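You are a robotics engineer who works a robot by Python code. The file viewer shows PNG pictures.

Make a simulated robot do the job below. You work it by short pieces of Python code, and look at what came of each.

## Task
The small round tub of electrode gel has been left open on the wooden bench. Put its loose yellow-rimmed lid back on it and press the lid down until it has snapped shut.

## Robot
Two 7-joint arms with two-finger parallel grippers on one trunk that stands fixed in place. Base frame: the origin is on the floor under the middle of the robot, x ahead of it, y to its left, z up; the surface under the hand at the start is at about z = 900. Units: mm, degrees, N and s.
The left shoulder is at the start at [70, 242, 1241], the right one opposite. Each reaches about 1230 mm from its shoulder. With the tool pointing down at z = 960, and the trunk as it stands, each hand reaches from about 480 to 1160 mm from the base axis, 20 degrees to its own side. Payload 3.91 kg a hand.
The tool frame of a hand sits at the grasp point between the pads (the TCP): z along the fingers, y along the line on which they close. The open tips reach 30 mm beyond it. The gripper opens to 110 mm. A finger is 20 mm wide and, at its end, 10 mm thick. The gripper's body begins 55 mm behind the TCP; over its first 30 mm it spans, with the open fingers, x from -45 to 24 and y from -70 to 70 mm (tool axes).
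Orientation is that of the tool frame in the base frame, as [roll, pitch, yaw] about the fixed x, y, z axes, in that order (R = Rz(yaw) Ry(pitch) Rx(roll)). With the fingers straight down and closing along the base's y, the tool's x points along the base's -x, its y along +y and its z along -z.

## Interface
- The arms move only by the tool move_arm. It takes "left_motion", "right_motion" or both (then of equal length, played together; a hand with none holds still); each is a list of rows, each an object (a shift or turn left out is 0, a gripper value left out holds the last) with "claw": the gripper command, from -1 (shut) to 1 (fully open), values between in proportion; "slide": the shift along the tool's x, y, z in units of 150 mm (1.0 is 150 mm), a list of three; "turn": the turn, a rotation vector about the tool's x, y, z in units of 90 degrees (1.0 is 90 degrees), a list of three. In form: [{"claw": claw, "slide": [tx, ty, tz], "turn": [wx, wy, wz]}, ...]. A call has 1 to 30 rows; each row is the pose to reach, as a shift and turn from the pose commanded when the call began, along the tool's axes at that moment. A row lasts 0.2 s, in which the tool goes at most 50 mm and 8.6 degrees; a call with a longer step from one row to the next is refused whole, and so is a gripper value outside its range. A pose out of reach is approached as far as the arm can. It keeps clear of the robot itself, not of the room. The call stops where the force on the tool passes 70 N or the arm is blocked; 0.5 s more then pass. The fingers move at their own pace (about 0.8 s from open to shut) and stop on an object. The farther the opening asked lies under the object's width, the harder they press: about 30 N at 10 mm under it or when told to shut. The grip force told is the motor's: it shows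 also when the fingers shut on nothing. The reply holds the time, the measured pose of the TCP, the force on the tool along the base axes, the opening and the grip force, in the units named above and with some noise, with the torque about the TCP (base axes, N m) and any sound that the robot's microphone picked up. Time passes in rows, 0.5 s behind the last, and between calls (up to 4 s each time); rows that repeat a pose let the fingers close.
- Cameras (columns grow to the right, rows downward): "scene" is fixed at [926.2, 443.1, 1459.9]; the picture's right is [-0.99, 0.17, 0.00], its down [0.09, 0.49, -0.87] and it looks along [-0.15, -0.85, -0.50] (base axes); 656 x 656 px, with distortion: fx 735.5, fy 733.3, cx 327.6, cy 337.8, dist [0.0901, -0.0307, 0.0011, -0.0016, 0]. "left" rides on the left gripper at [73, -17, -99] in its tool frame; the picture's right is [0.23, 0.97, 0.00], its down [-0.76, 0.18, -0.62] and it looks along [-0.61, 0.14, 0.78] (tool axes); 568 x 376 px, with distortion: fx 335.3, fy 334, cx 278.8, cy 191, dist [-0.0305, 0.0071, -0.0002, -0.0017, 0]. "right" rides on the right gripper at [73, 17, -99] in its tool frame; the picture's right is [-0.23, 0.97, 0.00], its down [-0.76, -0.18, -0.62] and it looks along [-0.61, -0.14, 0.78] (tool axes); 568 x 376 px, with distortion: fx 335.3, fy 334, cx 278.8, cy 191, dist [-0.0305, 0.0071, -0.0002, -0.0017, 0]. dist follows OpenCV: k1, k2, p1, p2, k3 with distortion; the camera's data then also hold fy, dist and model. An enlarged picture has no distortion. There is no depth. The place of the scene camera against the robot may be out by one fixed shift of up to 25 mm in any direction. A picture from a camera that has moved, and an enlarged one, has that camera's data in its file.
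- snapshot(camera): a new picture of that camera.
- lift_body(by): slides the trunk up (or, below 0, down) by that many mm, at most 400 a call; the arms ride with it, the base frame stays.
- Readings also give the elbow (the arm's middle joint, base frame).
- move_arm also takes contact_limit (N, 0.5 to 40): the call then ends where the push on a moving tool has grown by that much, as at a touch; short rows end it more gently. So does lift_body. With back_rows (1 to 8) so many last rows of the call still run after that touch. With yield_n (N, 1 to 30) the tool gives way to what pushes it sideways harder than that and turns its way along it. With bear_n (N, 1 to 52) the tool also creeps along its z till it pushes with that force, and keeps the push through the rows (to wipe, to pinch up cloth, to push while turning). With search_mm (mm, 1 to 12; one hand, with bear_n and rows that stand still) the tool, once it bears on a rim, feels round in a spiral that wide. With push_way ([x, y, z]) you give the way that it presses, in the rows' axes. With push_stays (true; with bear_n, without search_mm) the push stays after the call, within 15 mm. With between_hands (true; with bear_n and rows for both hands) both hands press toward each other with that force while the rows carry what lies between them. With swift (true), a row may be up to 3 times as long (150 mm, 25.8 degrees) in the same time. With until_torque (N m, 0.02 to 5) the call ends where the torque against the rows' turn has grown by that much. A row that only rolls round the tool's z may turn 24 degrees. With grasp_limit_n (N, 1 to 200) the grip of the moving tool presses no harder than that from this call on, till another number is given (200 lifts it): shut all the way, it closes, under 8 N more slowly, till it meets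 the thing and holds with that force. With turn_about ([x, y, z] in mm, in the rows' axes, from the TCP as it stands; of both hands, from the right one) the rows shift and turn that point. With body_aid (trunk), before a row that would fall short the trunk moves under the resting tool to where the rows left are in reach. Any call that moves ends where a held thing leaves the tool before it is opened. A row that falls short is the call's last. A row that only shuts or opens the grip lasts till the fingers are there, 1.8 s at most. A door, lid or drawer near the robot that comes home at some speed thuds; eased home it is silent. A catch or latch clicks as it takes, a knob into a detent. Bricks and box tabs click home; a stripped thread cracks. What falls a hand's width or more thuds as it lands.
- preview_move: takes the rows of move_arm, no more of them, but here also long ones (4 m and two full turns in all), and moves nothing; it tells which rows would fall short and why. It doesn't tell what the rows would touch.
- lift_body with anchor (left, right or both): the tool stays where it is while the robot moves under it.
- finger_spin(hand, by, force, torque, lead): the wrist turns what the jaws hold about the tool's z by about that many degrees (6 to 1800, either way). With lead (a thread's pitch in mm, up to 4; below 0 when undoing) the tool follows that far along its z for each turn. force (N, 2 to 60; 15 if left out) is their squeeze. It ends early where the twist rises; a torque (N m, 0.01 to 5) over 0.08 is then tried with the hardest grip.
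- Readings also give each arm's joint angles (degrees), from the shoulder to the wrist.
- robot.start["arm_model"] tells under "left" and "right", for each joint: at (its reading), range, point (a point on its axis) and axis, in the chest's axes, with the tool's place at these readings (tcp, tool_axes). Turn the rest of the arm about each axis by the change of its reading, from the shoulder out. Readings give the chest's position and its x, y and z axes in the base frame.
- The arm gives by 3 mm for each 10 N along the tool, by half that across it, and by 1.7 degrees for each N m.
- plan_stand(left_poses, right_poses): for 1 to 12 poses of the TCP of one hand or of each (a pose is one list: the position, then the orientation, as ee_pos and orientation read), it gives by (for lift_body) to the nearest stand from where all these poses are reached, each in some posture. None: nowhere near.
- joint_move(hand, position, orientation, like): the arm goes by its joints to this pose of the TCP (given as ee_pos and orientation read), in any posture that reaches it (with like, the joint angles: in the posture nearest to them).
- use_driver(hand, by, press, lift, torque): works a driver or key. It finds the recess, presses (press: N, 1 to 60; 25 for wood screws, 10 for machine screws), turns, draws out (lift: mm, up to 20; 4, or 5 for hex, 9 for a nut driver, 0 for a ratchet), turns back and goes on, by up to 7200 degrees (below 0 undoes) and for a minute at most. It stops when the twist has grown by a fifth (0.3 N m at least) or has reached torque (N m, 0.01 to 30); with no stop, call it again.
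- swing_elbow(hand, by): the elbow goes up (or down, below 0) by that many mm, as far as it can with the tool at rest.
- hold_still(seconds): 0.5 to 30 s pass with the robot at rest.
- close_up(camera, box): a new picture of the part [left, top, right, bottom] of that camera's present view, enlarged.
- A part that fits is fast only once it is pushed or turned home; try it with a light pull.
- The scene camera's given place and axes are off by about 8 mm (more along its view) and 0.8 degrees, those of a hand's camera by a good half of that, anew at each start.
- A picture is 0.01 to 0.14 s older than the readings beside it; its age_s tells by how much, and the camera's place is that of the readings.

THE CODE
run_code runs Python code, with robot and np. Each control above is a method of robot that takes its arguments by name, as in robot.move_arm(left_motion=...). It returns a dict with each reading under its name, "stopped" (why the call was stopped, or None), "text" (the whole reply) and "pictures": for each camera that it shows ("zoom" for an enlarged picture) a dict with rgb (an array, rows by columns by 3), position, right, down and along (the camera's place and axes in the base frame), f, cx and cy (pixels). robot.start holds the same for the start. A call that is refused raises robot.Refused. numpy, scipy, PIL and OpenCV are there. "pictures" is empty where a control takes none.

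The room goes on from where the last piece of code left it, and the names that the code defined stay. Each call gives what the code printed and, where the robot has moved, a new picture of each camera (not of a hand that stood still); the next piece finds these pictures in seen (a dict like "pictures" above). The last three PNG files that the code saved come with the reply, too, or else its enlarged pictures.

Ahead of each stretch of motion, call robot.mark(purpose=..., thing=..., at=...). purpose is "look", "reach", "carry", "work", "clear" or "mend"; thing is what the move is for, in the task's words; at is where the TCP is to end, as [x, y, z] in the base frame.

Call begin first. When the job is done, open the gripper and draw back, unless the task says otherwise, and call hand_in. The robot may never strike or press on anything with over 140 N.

Request:
begin()

```text
The code runs in /workdir/runs/start0.
t: 0.0
left_ee_pos: [675.7, 59.4, 1232.8]
left_orientation: [179.9, 0.0, -180.0]
left_force: [-0.5, 0.1, -0.9]
left_wrist_torque: [0.01, -0.03, -0.03]
left_finger_gap: 109.9
left_grip_force: 0.1
left_joint angles: [92.7, 34.6, -71.9, 111.4, -81.0, 107.2, -101.6]
left_elbow: [533.3, 517.6, 1274.9]
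right_ee_pos: [677.6, -489.5, 1162.6]
right_orientation: [179.9, -0.1, 180.0]
right_force: [-0.8, 0.0, 0.7]
right_wrist_torque: [-0.01, -0.02, -0.01]
right_finger_gap: 110.2
right_grip_force: 0.2
right_joint angles: [-26.0, 121.9, 20.7, 110.5, 114.2, -72.4, 29.7]
right_elbow: [229.6, -696.1, 1493.7]
trunk travel left (down, up): [-686.0, 254.0]
chest position: [9.8, -3.4, 1239.5]
chest axes: [[1.0, -0.0002, -0.0088], [0.0002, 1.0, 0.0023], [0.0088, -0.0023, 1.0]]
at 0 s; pictures: scene, right, left
```

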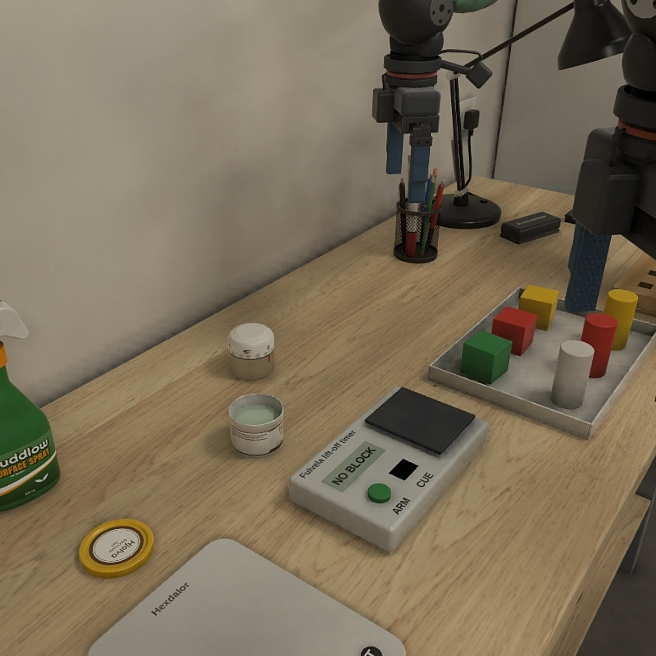

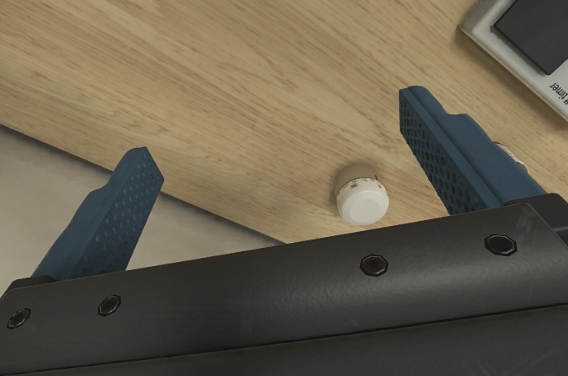

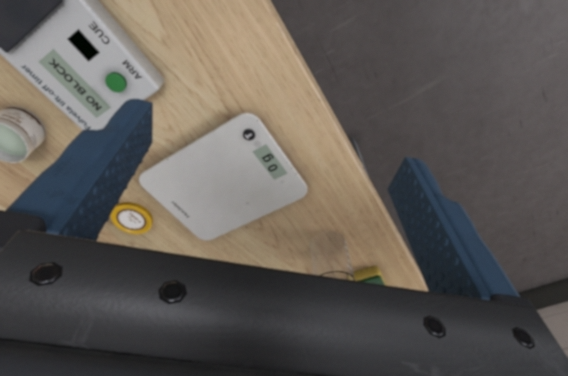

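```python
import pprint
s=robot.start
print(s.keys())
for k,v in s['pictures'].items():
    print(k,{a:b for a,b in v.items() if a!='rgb'})
pprint.pprint(s['arm_model'])
z1=robot.close_up(camera='scene',box=[60,490,170,600])
z2=robot.close_up(camera='scene',box=[200,370,310,480])
z3=robot.close_up(camera='scene',box=[195,300,305,410])
print(z1['text'])
print({a:b for a,b in z1['pictures']['zoom'].items() if a!='rgb'})
```

```text
dict_keys(['stopped', 'text', 't', 'left_ee_pos', 'left_orientation', 'left_force', 'left_wrist_torque', 'left_finger_gap', 'left_grip_force', 'left_joint angles', 'left_elbow', 'right_ee_pos', 'right_orientation', 'right_force', 'right_wrist_torque', 'right_finger_gap', 'right_grip_force', 'right_joint angles', 'right_elbow', 'trunk travel left (down, up)', 'chest position', 'chest axes', 'pictures', 'arm_model'])
scene {'position': array([ 926.2,  443.1, 1459.9]), 'right': array([-0.9851,  0.1719,  0.    ]), 'down': array([ 0.0861,  0.4932, -0.8657]), 'along': array([-0.1488, -0.8528, -0.5006]), 'f': 735.5, 'cx': 327.6, 'cy': 337.8, 'fy': 733.3, 'dist': array([ 0.0901, -0.0307,  0.0011, -0.0016,  0.    ]), 'model': 'radial', 'age_s': 0.044}
right {'position': array([ 604.8, -471.4, 1260.3]), 'right': array([0.2276, 0.9738, 0.0021]), 'down': array([ 0.7608, -0.1791,  0.6237]), 'along': array([ 0.6077, -0.1404, -0.7816]), 'f': 335.3, 'cx': 278.8, 'cy': 191.0, 'fy': 334.0, 'dist': array([-0.0305,  0.0071, -0.0002, -0.0017,  0.    ]), 'model': 'radial', 'age_s': 0.021}
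left {'position': array([ 602.9,   42.9, 1332.7]), 'right': array([-0.2284,  0.9736,  0.0022]), 'down': array([0.7626, 0.1774, 0.6222]), 'along': array([ 0.6053,  0.1437, -0.7829]), 'f': 335.3, 'cx': 278.8, 'cy': 191.0, 'fy': 334.0, 'dist': array([-0.0305,  0.0071, -0.0002, -0.0017,  0.    ]), 'model': 'radial', 'age_s': 0.028}
{'left': {'at': [92.67, 34.62, -71.92, 111.37, -80.95, 107.2, -101.55],
          'axis': [[0.0, -1.0, 0.0023],
                   [-0.0553, 0.0023, 0.9985],
                   [-0.8217, -0.5682, -0.0442],
                   [0.2286, -0.2576, -0.9388],
                   [-0.1868, 0.9348, -0.302],
                   [0.9795, 0.2008, 0.0159],
                   [-0.0169, 0.0033, 0.9999]],
          'point': [[59.1, 158.7, 0.9],
                    [59.1, 245.4, 0.7],
                    [192.4, 337.5, 7.9],
                    [522.8, 523.6, 37.3],
                    [588.1, 383.4, 91.7],
                    [651.5, 66.0, 194.2],
                    [652.5, 65.8, 139.2]],
          'range': [[-66.0, 170.0],
                    [-23.0, 147.0],
                    [-147.0, 147.0],
                    [2.0, 144.0],
                    [-164.0, 164.0],
                    [-115.0, 115.0],
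                    [-172.0, 172.0]],
          'slides': [False, False, False, False, False, False, False],
          'tcp': [654.8, 65.4, 4.2],
          'tool_axes': [[-0.9999, -0.0006, -0.0169],
                        [-0.0005, 1.0, -0.0034],
                        [0.0169, -0.0033, -0.9999]]},
 'right': {'at': [-25.96, 121.9, 20.74, 110.49, 114.23, -72.37, 29.74],
           'axis': [[0.0, -1.0, 0.0023],
                    [-0.9029, 0.001, 0.4298],
                    [0.2271, -0.8479, 0.4791],
                    [0.0214, 0.4962, 0.8679],
                    [0.8326, 0.4717, -0.2903],
                    [0.4959, -0.8683, 0.0112],
                    [0.017, -0.0032, -0.9999]],
           'point': [[59.1, -153.0, 1.6],
                     [59.1, -239.6, 1.8],
                     [95.9, -377.2, 79.6],
                     [218.0, -691.2, 256.1],
                     [371.6, -642.9, 224.7],
                     [654.2, -482.8, 126.1],
                     [655.1, -483.0, 71.1]],
           'range': [[-66.0, 170.0],
                     [-23.0, 147.0],
                     [-147.0, 147.0],
                     [2.0, 144.0],
                     [-164.0, 164.0],
                     [-115.0, 115.0],
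                     [-172.0, 172.0]],
           'slides': [False, False, False, False, False, False, False],
           'tcp': [657.4, -483.4, -63.8],
           'tool_axes': [[-0.9999, 0.0, -0.017],
                         [0.0001, 1.0, -0.0032],
                         [0.017, -0.0032, -0.9999]]}}
6.04 times; it has an f, cx and cy of its own
{'position': array([ 926.2,  443.1, 1459.9]), 'right': array([-0.9851,  0.1719,  0.    ]), 'down': array([ 0.0861,  0.4932, -0.8657]), 'along': array([-0.1488, -0.8528, -0.5006]), 'f': 4440.1, 'cx': 1590.1, 'cy': -906.5, 'age_s': 0.044}
at 0 s; pictures: 002_zoom.png, 003_zoom.png, 004_zoom.png
```

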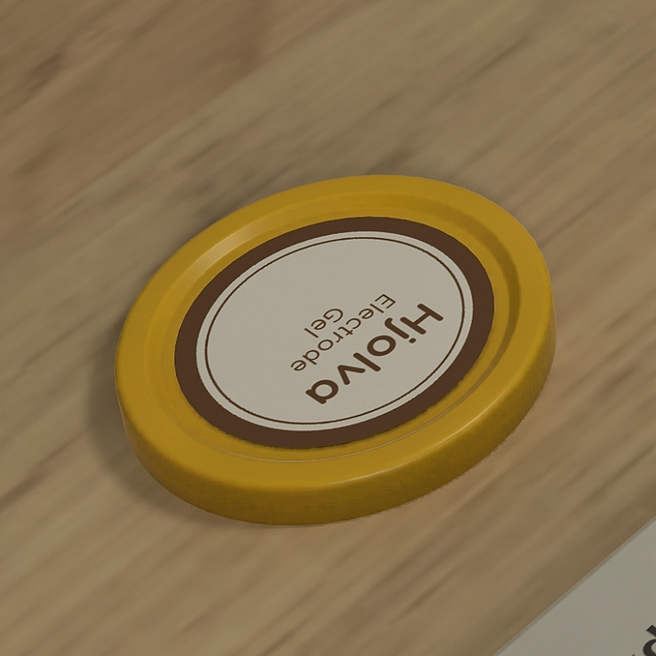

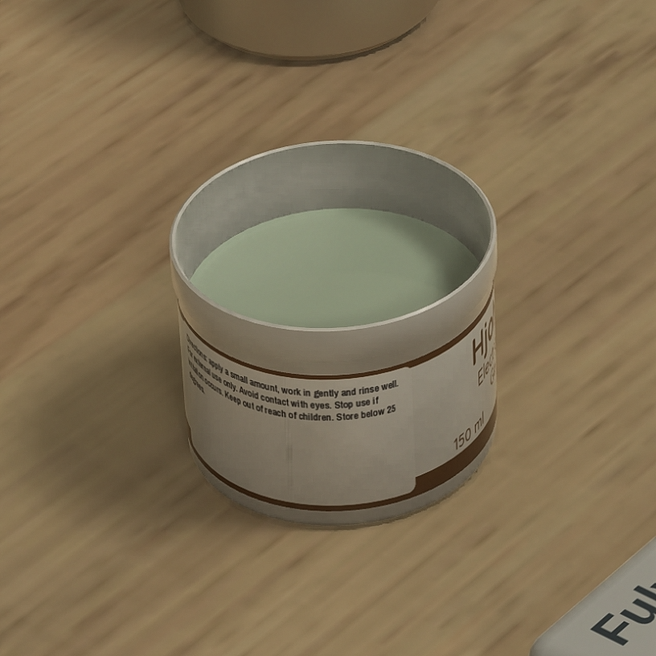

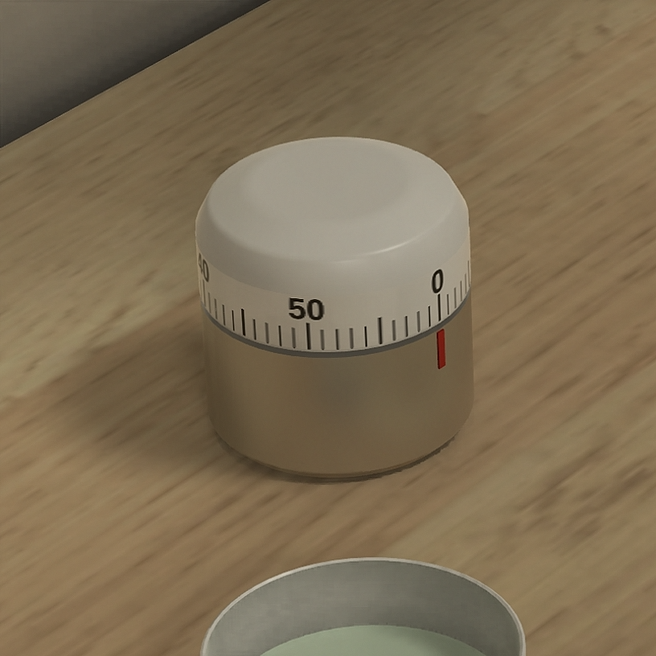

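```python
import cv2, pickle
from PIL import Image
from scipy.spatial.transform import Rotation as Rot
from scipy.optimize import least_squares
def ray(p,u,v):
    if 'dist' in p and p.get('dist') is not None:
        K=np.array([[p['f'],0,p['cx']],[0,p.get('fy',p['f']),p['cy']],[0,0,1]])
        x,y=cv2.undistortPoints(np.array([[[u,v]]],float),K,np.array(p['dist']))[0,0]
    else:
        x=(u-p['cx'])/p['f'];y=(v-p['cy'])/p.get('fy',p['f'])
    d=x*np.array(p['right'])+y*np.array(p['down'])+np.array(p['along'])
    return np.array(p['position']),d/np.linalg.norm(d)
def onz(p,u,v,z):
    o,d=ray(p,u,v);return o+d*(z-o[2])/d[2]
def proj(p,X):
    X=np.atleast_2d(X)-np.array(p['position'])
    c=np.stack([X@p['right'],X@p['down'],X@p['along']],1)
    K=np.array([[p['f'],0,p['cx']],[0,p.get('fy',p['f']),p['cy']],[0,0,1]])
    d=np.array(p['dist']) if p.get('dist') is not None else np.zeros(5)
    return cv2.projectPoints(c.astype(float),np.zeros(3),np.zeros(3),K,d)[0][:,0]
def tri(rs):
    A=np.zeros((3,3));b=np.zeros(3)
    for o,d in rs:
        M=np.eye(3)-np.outer(d,d);A+=M;b+=M@o
    X=np.linalg.solve(A,b)
    return X,[np.linalg.norm(np.cross(X-o,d)) for o,d in rs]
P=s['pictures']
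Z1=z1['pictures']['zoom'];Z2=z2['pictures']['zoom'];Z3=z3['pictures']['zoom']
print(tri([ray(Z1,335,331),ray(P['left'],131,218)]))
print(tri([ray(Z3,333,187),ray(P['right'],363,204)]))
print(onz(Z2,333,235,950),onz(Z1,335,331,905))
l1=robot.close_up(camera='left',box=[90,180,180,255])['pictures']['zoom']
l2=robot.close_up(camera='left',box=[0,95,90,175])['pictures']['zoom']
l3=robot.close_up(camera='left',box=[0,0,180,140])['pictures']['zoom']
```

```text
(array([1037.38485875, -111.80117459,  919.4214134 ]), [np.float64(1.2850426691152799), np.float64(1.2850426691153471)])
(array([ 877.90839954, -433.59204716,  964.83255625]), [np.float64(1.4622207925802084), np.float64(1.462220792579965)])
[ 887.21895034 -273.18933015  950.        ] [1041.13154687 -128.29465192  905.        ]
at 0 s; pictures: 005_zoom.png, 006_zoom.png, 007_zoom.png
```

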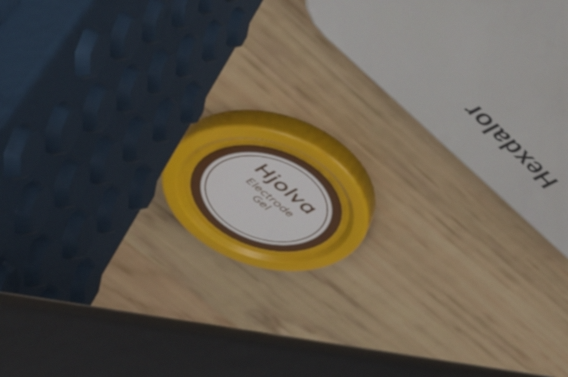

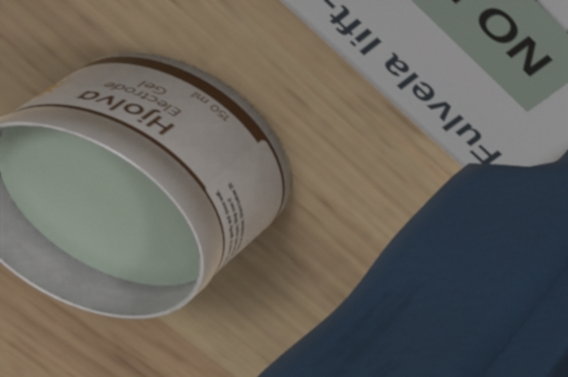

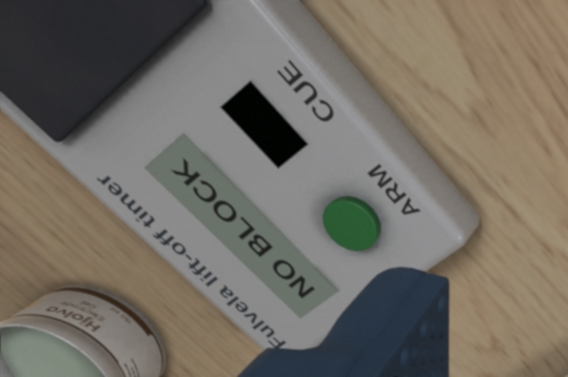

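```python
def save(img,name,scale=1):
    im=Image.fromarray(img)
    if scale!=1: im=im.resize((int(im.width*scale),int(im.height*scale)),Image.BICUBIC)
    im.save(name)
def circ(c,r,n=180,nrm=None):
    a=np.linspace(0,2*np.pi,n,endpoint=False)
    return np.array(c)+r*np.stack([np.cos(a),np.sin(a),0*a],1)
def fit2(pts):
    A=np.c_[2*pts[:,:2],np.ones(len(pts))];b=(pts[:,:2]**2).sum(1)
    x=np.linalg.lstsq(A,b,rcond=None)[0];r=np.sqrt(x[2]+x[0]**2+x[1]**2)
    return x[:2],r,np.std(np.linalg.norm(pts[:,:2]-x[:2],axis=1)-r)
def labelcont(p,seed):
    hsv=cv2.cvtColor(cv2.GaussianBlur(p['rgb'],(3,3),0),cv2.COLOR_RGB2HSV)
    sv=hsv[seed[1],seed[0]]
    m=((hsv[...,1]<int(sv[1])+35)&(hsv[...,2]>sv[2]*0.72)).astype(np.uint8)
    m=cv2.morphologyEx(m,cv2.MORPH_CLOSE,np.ones((5,5),np.uint8))
    cs,_=cv2.findContours(m,cv2.RETR_EXTERNAL,cv2.CHAIN_APPROX_NONE)
    c=[c for c in cs if cv2.pointPolygonTest(c,seed,False)>0][0]
    return c[:,0].astype(float)
cA=labelcont(Z1,(300,280)); cB=labelcont(l1,(230,200))
print(cv2.fitEllipse(cA.astype(np.float32)),cv2.fitEllipse(cB.astype(np.float32)))
for z in (900,905,910,915,920):
    print(z,fit2(np.array([onz(Z1,*q,z) for q in cA])),fit2(np.array([onz(l1,*q,z) for q in cB])))
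rimA=np.array([(170,245),(183,208),(230,166),(280,147),(340,140),(400,148),(460,175),(490,207),(496,228),(485,263),(440,303),(390,322),(320,331),(250,322),(200,298),(177,272)],float)
rimB=np.array([(10,124),(50,129),(100,150),(150,187),(185,230),(201,267),(194,296),(165,313),(130,317),(80,308),(40,290),(5,266)],float)
for z in (940,945,950,955,960,965):
    print(z,fit2(np.array([onz(Z2,*q,z) for q in rimA])),fit2(np.array([onz(l2,*q,z) for q in rimB])))
f1=robot.close_up(camera='scene',box=[355,105,465,215])['pictures']['zoom']
f2=robot.close_up(camera='scene',box=[535,210,645,320])['pictures']['zoom']
r1=robot.close_up(camera='right',box=[450,0,568,190])['pictures']['zoom']
```

```text
((334.11724853515625, 330.6127014160156), (188.54112243652344, 282.6390686035156), 72.77873229980469) ((265.7543640136719, 198.12379455566406), (86.41156768798828, 134.9848175048828), 108.1763687133789)
900 (array([1042.2232016 , -134.14680384]), np.float64(22.79796655951165), np.float64(0.09370975051960705)) (array([1060.77771066, -117.72414262]), np.float64(22.522999503133157), np.float64(0.11742431480915973))
905 (array([1041.18709514, -128.991894  ]), np.float64(22.594376931363733), np.float64(0.09287290688217771)) (array([1055.4867734 , -115.86807442]), np.float64(22.262738357938908), np.float64(0.11606743573809848))
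910 (array([1040.15098867, -123.83698416]), np.float64(22.39078730320775), np.float64(0.09203606324474808)) (array([1050.19583613, -114.01200621]), np.float64(22.002477212791238), np.float64(0.11471055666705411))
915 (array([1039.11488221, -118.68207432]), np.float64(22.18719767506684), np.float64(0.09119921960731661)) (array([1044.90489887, -112.155938  ]), np.float64(21.7422160675818), np.float64(0.11335367759600298))
920 (array([1038.07877575, -113.52716449]), np.float64(21.983608046909197), np.float64(0.0903623759698848)) (array([1039.61396161, -110.2998698 ]), np.float64(21.48195492245188), np.float64(0.11199679852495274))
940 (array([ 886.51961131, -287.93190743]), np.float64(32.88396924359606), np.float64(0.360875381855836)) (array([ 910.83625147, -270.82010187]), np.float64(31.678243088289946), np.float64(0.7492377728207948))
945 (array([ 886.9012269 , -280.90140246]), np.float64(32.56771641378805), np.float64(0.35740475883363926)) (array([ 906.91549451, -266.82570281]), np.float64(31.27490411339353), np.float64(0.7396982035205542))
950 (array([ 887.28284248, -273.87089748]), np.float64(32.25146358397367), np.float64(0.3539341358114142)) (array([ 902.99473755, -262.83130376]), np.float64(30.871565138525668), np.float64(0.7301586342202308))
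955 (array([ 887.66445807, -266.8403925 ]), np.float64(31.935210754145224), np.float64(0.35046351278921967)) (array([ 899.0739806, -258.8369047]), np.float64(30.468226163614652), np.float64(0.7206190649199867))
960 (array([ 888.04607366, -259.80988753]), np.float64(31.618957924361894), np.float64(0.3469928897669954)) (array([ 895.15322364, -254.84250564]), np.float64(30.064887188730868), np.float64(0.7110794956196855))
965 (array([ 888.42768924, -252.77938255]), np.float64(31.302705094533575), np.float64(0.34352226674479325)) (array([ 891.23246668, -250.84810659]), np.float64(29.661548213838998), np.float64(0.7015399263193727))
at 0 s; pictures: 008_zoom.png, 009_zoom.png, 010_zoom.png
```

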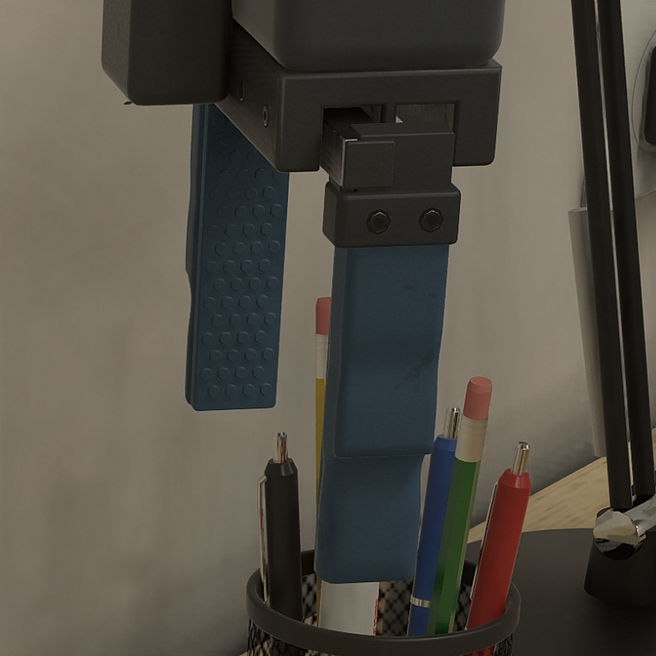

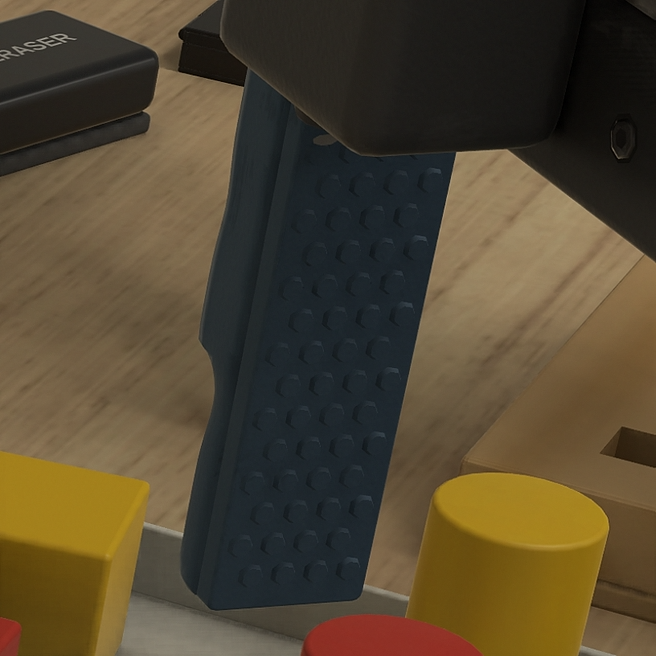

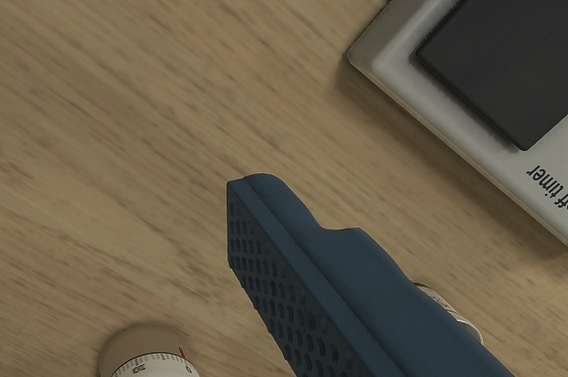

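```python
def RT(r,h):
    return Rot.from_euler('xyz',r[h+'_orientation'],degrees=True).as_matrix(),np.array(r[h+'_ee_pos'],float)
RR,TR=RT(s,'right');RL,TL=RT(s,'left')
for p,(R,T),pts in ((f1,(RR,TR),[(-10,-55.1,30),(10,-55.1,30),(-10,65,30),(10,65,30)]),(f2,(RL,TL),[(-10,-55,30),(10,-55,30)])):
    print(proj(p,np.array(pts)@R.T+T))
for h,(R,T) in (('right',(RR,TR)),('left',(RL,TL))):
    print(h,proj(P[h],np.array([(-10,-55,30),(10,-55,30),(-10,55,30),(10,55,30)])@R.T+T))
ra=robot.close_up(camera='right',box=[100,135,200,205])['pictures']['zoom']
rb=robot.close_up(camera='right',box=[360,75,460,145])['pictures']['zoom']
rc=robot.close_up(camera='right',box=[315,160,415,230])['pictures']['zoom']
for p in (ra,rb): print(proj(p,np.array([(-10,-55,30),(10,-55,30),(-10,55,30),(10,55,30)])@RR.T+TR))
```

```text
[[112.72749705 440.97990001]
 [194.99581192 436.27804903]
 [239.67109923 614.38938501]
 [330.49368031 608.63129324]]
[[ 94.24958355 644.43690089]
 [247.29825578 631.07254381]]
right [[169.10545031 183.34763009]
 [149.97111151 148.61620161]
 [404.20516017 137.68011145]
 [404.06303959  94.91457491]]
left [[149.46542031 135.15621019]
 [149.35216207  92.48024292]
 [382.76682889 180.87637166]
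 [401.09910254 146.28845985]]
[[ 387.5979916   260.08862867]
 [ 284.82147879   73.93664149]
 [1643.70734471   14.56964333]
 [1644.18554589 -216.00656437]]
[[ -991.35405932   579.66802296]
 [-1092.92624991   395.69734131]
 [  250.03636271   337.02599814]
 [  250.50896038   109.15165339]]
at 0 s; pictures: 011_zoom.png, 012_zoom.png, 013_zoom.png
```

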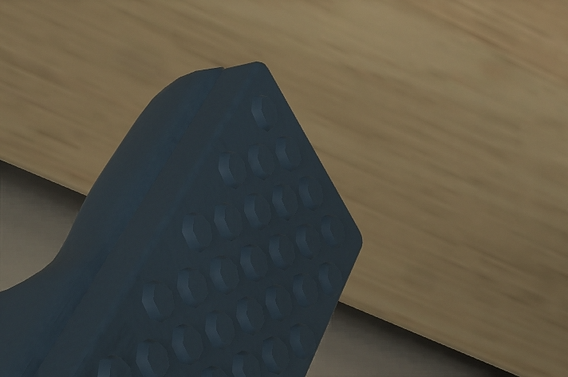

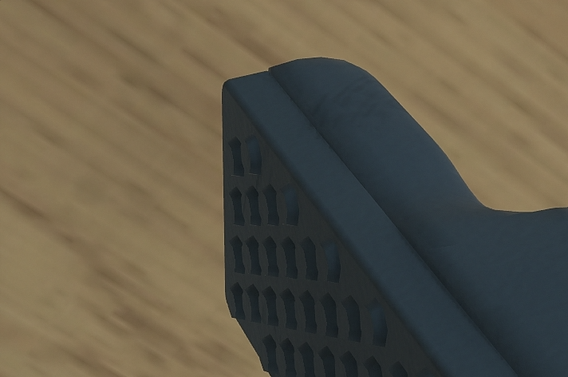

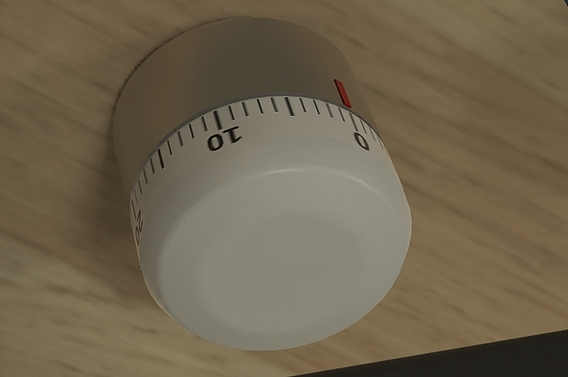

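```python
la=robot.close_up(camera='left',box=[100,85,200,155])['pictures']['zoom']
lb=robot.close_up(camera='left',box=[360,140,460,210])['pictures']['zoom']
Z4=robot.close_up(camera='scene',box=[300,370,490,560])['pictures']['zoom']
for p in (la,lb): print(proj(p,np.array([(-10,-55,30),(10,-55,30),(-10,55,30),(10,55,30)])@RL.T+TL))
```

```text
[[ 282.77065426  270.21797198]
 [ 281.23900094   41.69786505]
 [1522.52658549  514.11388691]
 [1621.26590328  329.15392223]]
[[-1105.64184103   -24.13441212]
 [-1107.17530623  -252.92485041]
 [  135.58067845   220.05002321]
 [  234.43680143    34.87125731]]
at 0 s; pictures: 014_zoom.png, 015_zoom.png, 016_zoom.png
```

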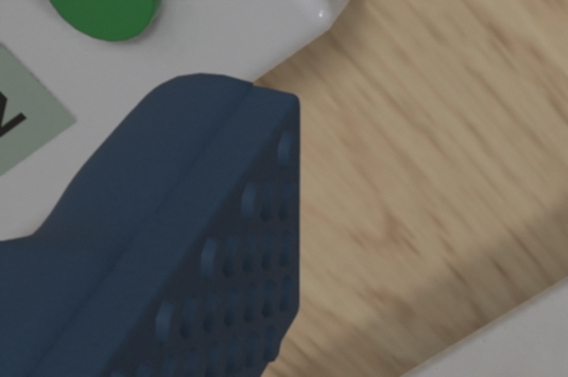

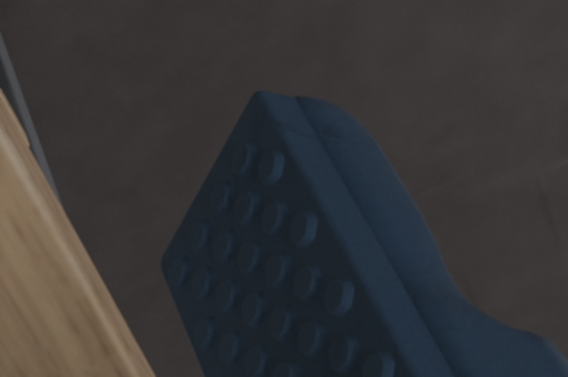

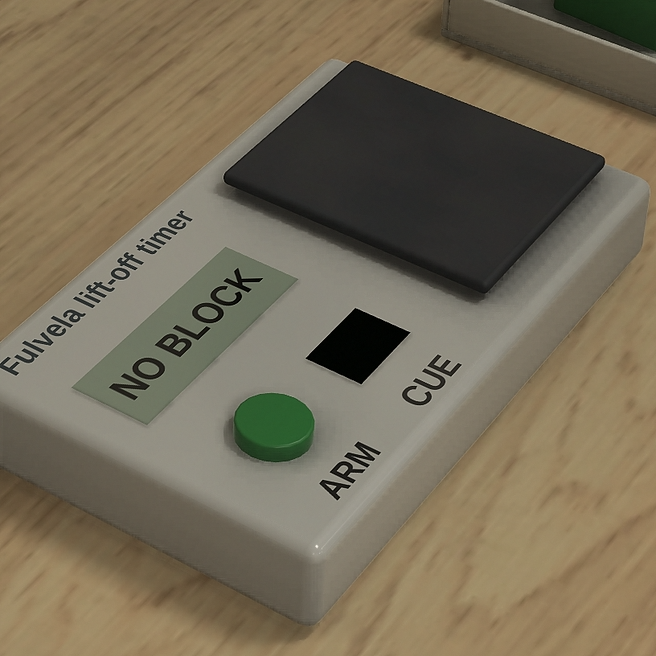

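```python
def corr(p,c):
    # c: 6 numbers, shift and rotation (deg) in the camera's own axes
    A=np.stack([p['right'],p['down'],p['along']],1).astype(float)
    B=A@Rot.from_rotvec(np.radians(c[3:6])).as_matrix()
    q=dict(p);q['position']=np.array(p['position'])+A@c[:3];q['right'],q['down'],q['along']=B[:,0],B[:,1],B[:,2]
    return q
W=lambda R,T,q: R@np.array(q,float)+T
known=[('s',f1,W(RR,TR,(-10,-55,30)),(195,411)),('s',f1,W(RR,TR,(10,-55,30)),(275,407)),
('s',f2,W(RL,TL,(-10,-55,30)),(210,611)),('s',f2,W(RL,TL,(10,-55,30)),(361,599)),
('r',ra,W(RR,TR,(-10,-55,30)),(364,240)),('r',ra,W(RR,TR,(10,-55,30)),(262,60)),('r',rb,W(RR,TR,(10,55,30)),(222,81)),('r',rb,W(RR,TR,(-10,55,30)),(226,310)),
('l',la,W(RL,TL,(-10,-55,30)),(299,312)),('l',la,W(RL,TL,(10,-55,30)),(300,94)),('l',lb,W(RL,TL,(10,55,30)),(258,90)),('l',lb,W(RL,TL,(-10,55,30)),(160,265))]
ties=[[('s',Z4,(227,247)),('l',l3,(145,167))],[('s',Z4,(299,279)),('l',l3,(185,133))],[('s',Z4,(148,424)),('l',l3,(339,290))],[('s',Z4,(72,388)),('l',l3,(301,317))],
[('s',Z4,(356,308)),('l',l3,(221,106))],[('s',Z4,(410,332)),('l',l3,(251,81))],[('s',Z4,(361,384)),('l',l3,(307,144))],[('s',Z4,(306,359)),('l',l3,(279,167))],
[('s',Z4,(223,177)),('l',l3,(59,140)),('r',r1,(523,150))],[('s',Z4,(353,61)),('r',r1,(416,54))],
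[('s',Z3,(442,332)),('r',rc,(347,106))],[('s',Z3,(442,368)),('r',rc,(337,81))]]
circles=[[('s',Z1,cA[::30]),('l',l1,cB[::15])],[('s',Z2,rimA),('l',l2,rimB)]]
c0=[[1040,-112,915,22],[895,-255,960,31]]
idx={'s':0,'r':6,'l':12}
def BA(known,ties,circles,c0,extra=None):
    t0=[tri([ray(p,*uv) for _,p,uv in t])[0] for t in ties]
    x0=np.r_[np.zeros(18),np.ravel(c0),np.ravel(t0)]
    nc=len(c0)
    def res(x):
        r=[x[:18]/np.array([12,12,14,.6,.6,.6]+[3,3,4,.4,.4,.4]*2)]
        C=lambda k,p: corr(p,x[idx[k]:idx[k]+6])
        for k,p,X,uv in known:
            q=C(k,p);d=np.linalg.norm(X-q['position'])
            r.append((proj(q,X)[0]-uv)*d/p['f']/(0.8 if k=='s' else 0.4))
        for i,cs in enumerate(circles):
            c=x[18+4*i:22+4*i]
            for k,p,pts in cs:
                q=C(k,p)
                r.append(np.array([np.linalg.norm(onz(q,*uv,c[2])[:2]-c[:2])-c[3] for uv in pts])/0.6)
        for i,t in enumerate(ties):
            X=x[18+4*nc+3*i:21+4*nc+3*i]
            for k,p,uv in t:
                q=C(k,p);d=np.linalg.norm(X-q['position'])
                r.append((proj(q,X)[0]-uv)*d/p['f']/0.6)
        if extra: r.append(extra(x))
        return np.concatenate(r)
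    o=least_squares(res,x0)
    sd=np.sqrt(np.diag(np.linalg.inv(o.jac.T@o.jac)))
    np.set_printoptions(precision=2,suppress=True,linewidth=150)
    print('cost',o.cost,len(o.fun));print(o.x[:18].reshape(3,6));print(o.x[18:18+4*nc].reshape(-1,4));print(sd[18:18+4*nc].reshape(-1,4));print(o.x[18+4*nc:].reshape(-1,3))
    return o
o=BA(known,ties,circles,c0)
```

```text
cost 25.782424015133017 165
[[-9.    3.28  0.41 -0.22 -0.45 -0.46]
 [ 1.67  1.13 -0.1  -0.28  0.08  0.37]
 [-1.14 -4.92  0.88 -0.3  -0.19 -0.18]]
[[1053.62 -118.51  906.1    22.26]
 [ 903.29 -267.04  947.83   31.6 ]]
[[2.25 1.41 2.2  0.14]
 [1.27 1.66 1.74 0.19]]
[[ 784.22 -203.84  934.54]
 [ 764.75 -183.84  934.75]
 [ 825.01 -124.96  934.41]
 [ 844.79 -144.81  933.71]
 [ 749.92 -167.39  934.15]
 [ 736.36 -153.25  934.59]
 [ 757.52 -133.22  933.89]
 [ 771.11 -146.76  933.56]
 [ 778.86 -235.1   938.64]
 [ 718.68 -295.83  939.73]
 [ 874.7  -407.38  933.32]
 [ 874.92 -407.45  923.5 ]]
at 0 s; pictures: none, as the robot has not moved
```

```python
CS,CR,CL=o.x[:6],o.x[6:12],o.x[12:18]
lid=o.x[18:22].copy();tub=o.x[22:26].copy()
q1=corr(Z1,CS);q2=corr(Z2,CS)
def ymask(p):
    hsv=cv2.cvtColor(cv2.GaussianBlur(p['rgb'],(3,3),0),cv2.COLOR_RGB2HSV)
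    m=((hsv[...,1]>175)&(hsv[...,0]>15)&(hsv[...,0]<32)&(hsv[...,2]>45)).astype(np.uint8)
    cs,_=cv2.findContours(m,cv2.RETR_EXTERNAL,cv2.CHAIN_APPROX_NONE)
    return max(cs,key=cv2.contourArea)[:,0].astype(float)
sil=ymask(Z1)[::8]
def silres(q,pts,c,r,z0,z1):
    H=cv2.convexHull(np.r_[proj(q,circ([*c,z0],r)),proj(q,circ([*c,z1],r))].astype(np.float32))
    return np.array([cv2.pointPolygonTest(H,(float(u),float(v)),True) for u,v in pts])
f=least_squares(lambda x:silres(q1,sil,lid[:2],*x),[35,900,908],diff_step=None,x_scale=1,jac=lambda x:np.stack([(silres(q1,sil,lid[:2],*(x+e*0.05))-silres(q1,sil,lid[:2],*(x-e*0.05)))/0.1 for e in np.eye(3)],1))
print(f.x,np.std(f.fun))
def overlay(q,cs,name,scale=1):
    im=cv2.resize(q['rgb'],None,fx=scale,fy=scale,interpolation=cv2.INTER_CUBIC)
    for c,r in cs:
        for u,v in proj(q,circ(c,r,120)):
            if abs(u)<5000 and abs(v)<5000: cv2.circle(im,(int(round((u+.5)*scale-.5)),int(round((v+.5)*scale-.5))),1,(255,0,0),-1)
    save(im,name)
overlay(q1,[([*lid[:2],f.x[1]],f.x[0]),([*lid[:2],f.x[2]],f.x[0]),(lid[:3],lid[3])],'a.png')
bot=np.array([(215,487),(260,513),(330,527),(400,516),(450,493),(480,462)],float)
g=least_squares(lambda x:[np.linalg.norm(onz(q2,*uv,x[0])[:2]-tub[:2])-x[1] for uv in bot],[900,30]);print(g.x,g.fun)
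overlay(q2,[(tub[:3],tub[3]),([*tub[:2],g.x[0]],g.x[1])],'b.png')
qs=corr(P['scene'],CS)
for n,uv,z in [('scale corner',(225,538),918),('scale c2',(88,652),918),('scale c3',(405,648),918),('bottle base',(40,498),900),('bottle base2',(60,478),900),('bottle base3',(0,512),900),('wall',(50,402),900),('wall',(200,320),900),('wall',(380,222),900),('egg',(251,335),955),('box',(290,482),934),('box',(402,388),934),('edge',(560,620),900)]:
    print(n,onz(qs,*uv,z))
```

```text
[ 34.78 898.28 906.95] 1.1332544822224868
[898.44  29.93] [-0.01 -0.38  0.19 -0.03  0.18  0.04]
scale corner [947.57 -97.37 918.  ]
scale c2 [1063.2    10.14  918.  ]
scale c3 [803.86  50.55 918.  ]
bottle base [1140.92 -208.44  900.  ]
bottle base2 [1124.98 -238.13  900.  ]
bottle base3 [1177.69 -193.71  900.  ]
wall [1159.35 -392.42  900.  ]
wall [ 967.48 -584.54  900.  ]
wall [ 596.91 -949.59  900.  ]
egg [ 896.79 -429.58  955.  ]
box [ 876.9  -149.71  934.  ]
box [ 716.82 -302.26  934.  ]
edge [654.93  30.04 900.  ]
at 0 s; pictures: a.png, b.png
```

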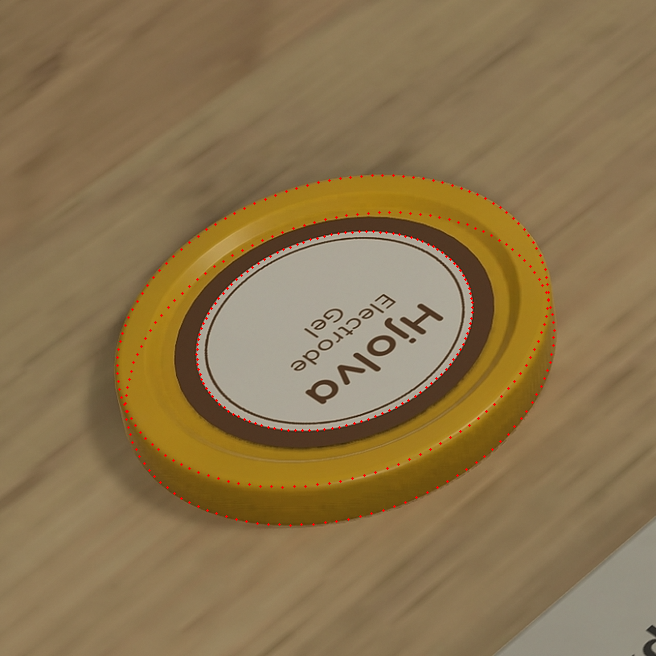

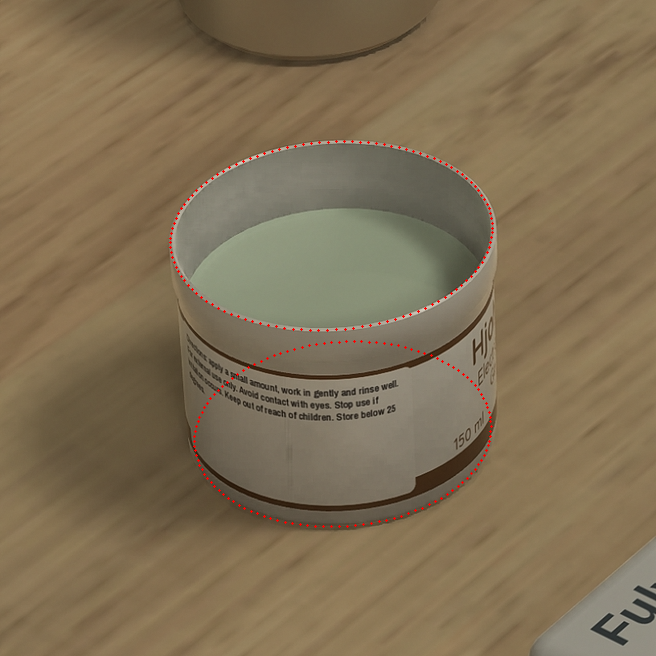

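```python
DOWN=Rot.from_euler('xyz',[180,0,180],degrees=True).as_matrix()
def rows_for(T0,R0,pts,Rs=None,claws=None):
    out=[]
    for i,p in enumerate(pts):
        r={'slide':(R0.T@(np.array(p)-T0)/150).tolist()}
        if Rs is not None: r['turn']=(Rot.from_matrix(R0.T@Rs[i]).as_rotvec(degrees=True)/90).tolist()
        if claws is not None and claws[i] is not None: r['claw']=float(claws[i])
        out.append(r)
    return out
def bez(ctrl,n):
    ctrl=np.array(ctrl,float);t=np.linspace(0,1,400)
    from math import comb
    k=len(ctrl)-1
    C=sum(comb(k,i)*((1-t)**(k-i)*t**i)[:,None]*ctrl[i] for i in range(k+1))
    L=np.r_[0,np.cumsum(np.linalg.norm(np.diff(C,axis=0),axis=1))]
    u=np.arange(1,n+1)/n;u=u*u*(3-2*u)
    return np.stack([np.interp(u*L[-1],L,C[:,j]) for j in range(3)],1),u
claw=lambda gap: gap/55-1
def show(r,h='right'):
    print('stopped',r['stopped'],'t',r['t'])
    for k,v in r.items():
        if k.startswith(h) or k.startswith('chest') or 'sound' in k: print(' ',k,v)
pre=np.array([1052,-120,975.])
pts,u=bez([TR,[900,-270,1140],[1045,-127,1060],pre],20)
print(np.linalg.norm(np.diff(np.r_[[TR],pts],axis=0),axis=1).max())
rows=rows_for(TR,DOWN,list(pts)+[[1054,-118,929],[1040,-130,1010],[903,-267,1010],[903,-267,975]])
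print(robot.preview_move(right_motion=rows)['text'])
print(robot.plan_stand(right_poses=[[1054,-118,929,180,0,180],[1064,-118,920,180,0,180],[903,-267,975,180,0,180]])['text'])
```

```text
43.517774611653635
right hand would fall short: row 12, 13, 14, 15, 16, 17, 18, 19, 20, 21, 22, 23, 24 (row 12: joint 1, 2 at its end (1 is at the shoulder); short by 32.0 mm and 0.0 degrees; another posture of the arm reaches the last pose; with body_aid the robot looks for a place from which the rows are in reach)
by: None
at 0 s; pictures: scene
```

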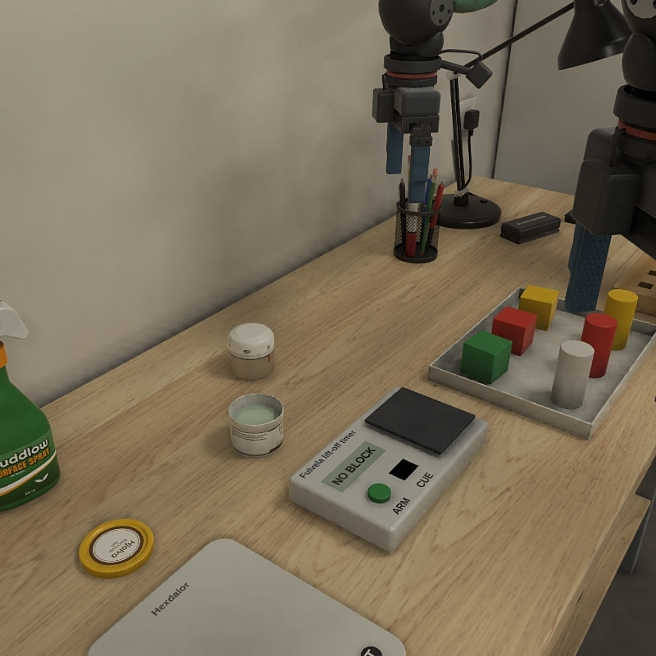

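```python
for h in ('left','right'):
    for pose in ([1054,-118,929,180,0,180],[903,-267,975,180,0,180],[1054,-118,929,180,0,160]):
        print(h,pose,robot.plan_stand(**{h+'_poses':[pose]})['text'])
ptsL,u=bez([TL,[900,-50,1180],[1045,-115,1060],pre],20)
rows=rows_for(TL,DOWN,list(ptsL)+[[1054,-118,929],[1040,-130,1010],[903,-267,1010],[903,-267,975]])
print(robot.preview_move(left_motion=rows)['text'])
AM=s['arm_model'];CP=np.array(s['chest position']);CA=np.array(s['chest axes']).T
def fk(h,q,CP=CP):
    m=AM[h];R=np.eye(3);t=np.zeros(3);pts=[]
    for i in range(7):
        a=np.array(m['axis'][i]);a=a/np.linalg.norm(a);p=np.array(m['point'][i])
        pts.append(CA@(R@p+t)+CP)
        Ri=Rot.from_rotvec(a*np.radians(q[i]-m['at'][i])).as_matrix()
        t=R@(p-Ri@p)+t;R=R@Ri
    return CA@(R@np.array(m['tcp'])+t)+CP,CA@R@np.array(m['tool_axes']).T,np.array(pts)
for h in ('left','right'): print(fk(h,s[h+'_joint angles']))
```

```text
left [1054, -118, 929, 180, 0, 180] by: None
left [903, -267, 975, 180, 0, 180] by: 0.0
left [1054, -118, 929, 180, 0, 160] by: None
right [1054, -118, 929, 180, 0, 180] by: None
right [903, -267, 975, 180, 0, 180] by: 0.0
right [1054, -118, 929, 180, 0, 160] by: None
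left hand would fall short: row 19, 20, 21, 22 (row 19: the arm is stretched; short by 7.0 mm and 0.0 degrees; another posture of the arm reaches the last pose; with body_aid the robot looks for a place from which the rows are in reach)
(array([ 664.52,   61.61, 1238.53]), array([[-1.  ,  0.  ,  0.01],
       [ 0.  ,  1.  , -0.  ],
       [-0.01, -0.  , -1.  ]]), array([[  68.94,  155.29, 1240.24],
       [  68.96,  241.99, 1240.24],
       [ 202.37,  334.  , 1246.55],
       [ 533.11,  519.85, 1273.66],
       [ 598.69,  379.46, 1327.24],
       [ 662.57,   61.78, 1428.56],
       [ 663.18,   61.7 , 1373.55]]))
(array([ 666.27, -487.06, 1168.03]), array([[-1.  , -0.  ,  0.01],
       [-0.  ,  1.  , -0.  ],
       [-0.01, -0.  , -1.  ]]), array([[  68.88, -156.42, 1240.23],
       [  68.87, -243.02, 1240.23],
       [ 106.38, -380.8 , 1317.36],
       [ 230.09, -695.25, 1491.96],
       [ 383.39, -646.94, 1459.1 ],
       [ 665.04, -486.73, 1357.97],
       [ 665.37, -486.85, 1302.96]]))
at 0 s; pictures: scene
```

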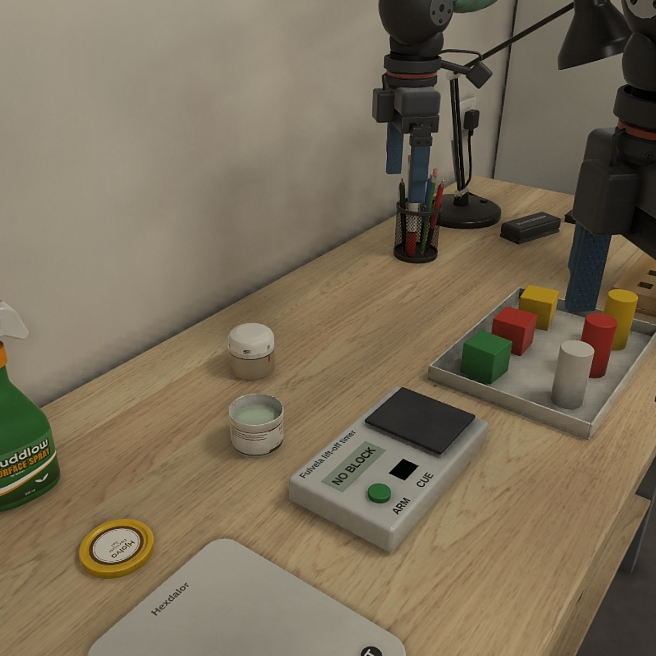

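```python
def Rtool(yaw,lean):
    # fingers down, leaning outward (tips ahead) by lean about the closing line
    return Rot.from_euler('z',yaw,degrees=True).as_matrix()@Rot.from_euler('y',-lean,degrees=True).as_matrix()@DOWN
from scipy.spatial.transform import Slerp
def slerp(Ra,Rb,u): return Slerp([0,1],Rot.from_matrix([Ra,Rb]))(np.clip(u,0,1)).as_matrix()
print('R',robot.preview_move(right_motion=rows_for(TR,DOWN,list(pts)+[[1054,-118,929]]))['text'])
for yaw,lean in ((0,0),(-20,5),(-20,8),(-20,10),(-20,12),(-20,15)):
    Rg=Rtool(yaw,lean)
    tip=np.array([1054,-118,900.]);G=tip-30*Rg[:,2]
    pl,u=bez([TL,[900,-50,1180],G+[-15,5,130],G+[-4,1,45]],20)
    print(yaw,lean,G,robot.preview_move(left_motion=rows_for(TL,DOWN,list(pl)+[G],list(slerp(DOWN,Rg,u))+[Rg]))['text'])
OFF=np.array([11.3,-2.3,-5.6])
def ik(h,T,R,q0,w=0.02):
    lo,hi=np.array(AM[h]['range']).T
    def res(q):
        t,r,_=fk(h,q);return np.r_[t+OFF-T,5*Rot.from_matrix(r.T@R).as_rotvec(degrees=True),w*(q-q0)]
    o=least_squares(res,np.clip(q0,lo+1,hi-1),bounds=(lo,hi));return o.x,np.linalg.norm(o.fun[:6])
q0=np.array(s['right_joint angles'])
for seed in ([90,15,-90,45,90,-80,0],[90,15,-90,45,-90,80,90],[100,10,-130,45,130,-80,0],[70,10,-30,45,30,-80,0],[70,10,-30,45,150,-80,0]):
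    q,e=ik('right',np.array([1052,-120,990.]),DOWN,np.array(seed,float));print(q,e)
    if e<1: print(np.array([fk('right',q0+(q-q0)*t)[0] for t in np.linspace(0,1,9)]).round().tolist())
```

```text
R right hand would fall short: row 12, 13, 14, 15, 16, 17, 18, 19, 20, 21 (row 12: joint 1, 2 at its end (1 is at the shoulder); short by 32.0 mm and 0.0 degrees; another posture of the arm reaches the last pose; with body_aid the robot looks for a place from which the rows are in reach)
0 0 [1054. -118.  930.] left hand would fall short: row 20, 21 (row 20: the arm is stretched; short by 4.0 mm and 0.0 degrees; no clear posture reaches the last pose from here; it does with the tool turned by [0.0, -30.0, 0.0] degrees about the base axes; with body_aid the robot looks for a place from which the rows are in reach)
-20 5 [1051.54 -117.11  929.89] every row is in reach
-20 8 [1050.08 -116.57  929.71] every row is in reach
-20 10 [1049.1  -116.22  929.54] every row is in reach
-20 12 [1048.14 -115.87  929.34] every row is in reach
-20 15 [1046.7  -115.34  928.98] every row is in reach
[ 87.89  15.49 -92.83  47.71  90.77 -86.13  32.23] 0.0040164010550967294
[[666.0, -487.0, 1168.0], [646.0, -648.0, 1146.0], [628.0, -739.0, 1058.0], [649.0, -742.0, 939.0], [715.0, -664.0, 838.0], [809.0, -532.0, 788.0], [902.0, -379.0, 801.0], [981.0, -235.0, 872.0], [1041.0, -118.0, 996.0]]
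[  87.53   -5.12 -147.      2.    -30.29   91.16  172.  ] 90.05652769207731
[ 102.58    9.24 -134.01   47.71  129.48  -70.23   26.3 ] 0.0042257536471981315
[[666.0, -487.0, 1168.0], [631.0, -648.0, 1115.0], [610.0, -711.0, 993.0], [638.0, -665.0, 855.0], [707.0, -539.0, 756.0], [788.0, -383.0, 721.0], [867.0, -248.0, 746.0], [951.0, -162.0, 831.0], [1041.0, -118.0, 996.0]]
[  67.      4.18  -30.21   47.71   30.92 -108.39   19.84] 0.0033335728065794915
[[666.0, -487.0, 1168.0], [664.0, -650.0, 1181.0], [650.0, -770.0, 1128.0], [660.0, -821.0, 1027.0], [714.0, -790.0, 917.0], [807.0, -684.0, 842.0], [913.0, -521.0, 828.0], [1000.0, -324.0, 884.0], [1041.0, -118.0, 996.0]]
[ 84.78  15.43 -84.87  47.71  83.75 -89.37  32.07] 0.007664470470821141
[[666.0, -487.0, 1168.0], [648.0, -648.0, 1151.0], [631.0, -742.0, 1068.0], [650.0, -753.0, 953.0], [715.0, -683.0, 850.0], [809.0, -555.0, 798.0], [905.0, -400.0, 808.0], [985.0, -249.0, 876.0], [1041.0, -118.0, 996.0]]
at 0 s; pictures: scene
```

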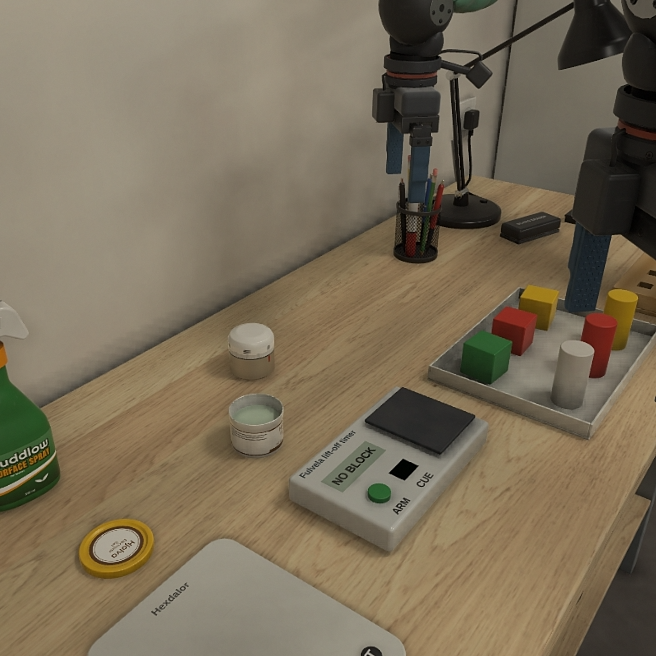

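```python
Rg=Rtool(-20,8)
G=np.array([1053.6,-118.5,901.])-30*Rg[:,2]
pre=G+[-3,1,42]
pl,u=bez([TL,[900,-50,1180],G+[-15,5,130],pre],19)
print(np.linalg.norm(np.diff(np.r_[[TL],pl],axis=0),axis=1).max())
Gt=np.array([903.3,-267,945.])-30*Rg[:,2]
rest=[G,G+[-10,0,70],Gt+[10,10,40],Gt]
print(robot.preview_move(left_motion=rows_for(TL,DOWN,list(pl)+rest,list(slerp(DOWN,Rg,u))+[Rg]*4))['text'])
robot.mark(purpose='reach',thing='yellow-rimmed lid',at=G.round(1).tolist())
r=robot.move_arm(left_motion=rows_for(TL,DOWN,pl,slerp(DOWN,Rg,u),[claw(92) if i>=6 else None for i in range(len(pl))]))
cmdT,cmdR=pre.copy(),Rg.copy()
show(r,'left');print(pre,Rot.from_matrix(Rg).as_euler('xyz',degrees=True))
rpre=r
```

```text
40.03454628930548
every row is in reach
stopped None t 4.2
  left_ee_pos [1047.2, -115.4, 970.9]
  left_orientation [179.8, 8.1, 160.0]
  left_force [-0.9, 0.2, 0.5]
  left_wrist_torque [-0.02, 0.0, 0.0]
  left_finger_gap 92.0
  left_grip_force 0.1
  left_joint angles [85.3, -1.0, -88.5, 39.6, -97.5, 79.2, -158.9]
  left_elbow [607.0, 195.4, 1197.9]
  left joints allow a turn about the tool's z of [10.0, -330.0]
  chest position [12.2, -6.8, 1239.2]
  chest axes [[0.9999, -0.0001, -0.0103], [0.0001, 1.0, 0.0044], [0.0103, -0.0044, 0.9999]]
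[1046.68 -116.07  972.71] [180.   8. 160.]
at 4 s; pictures: scene, left
```

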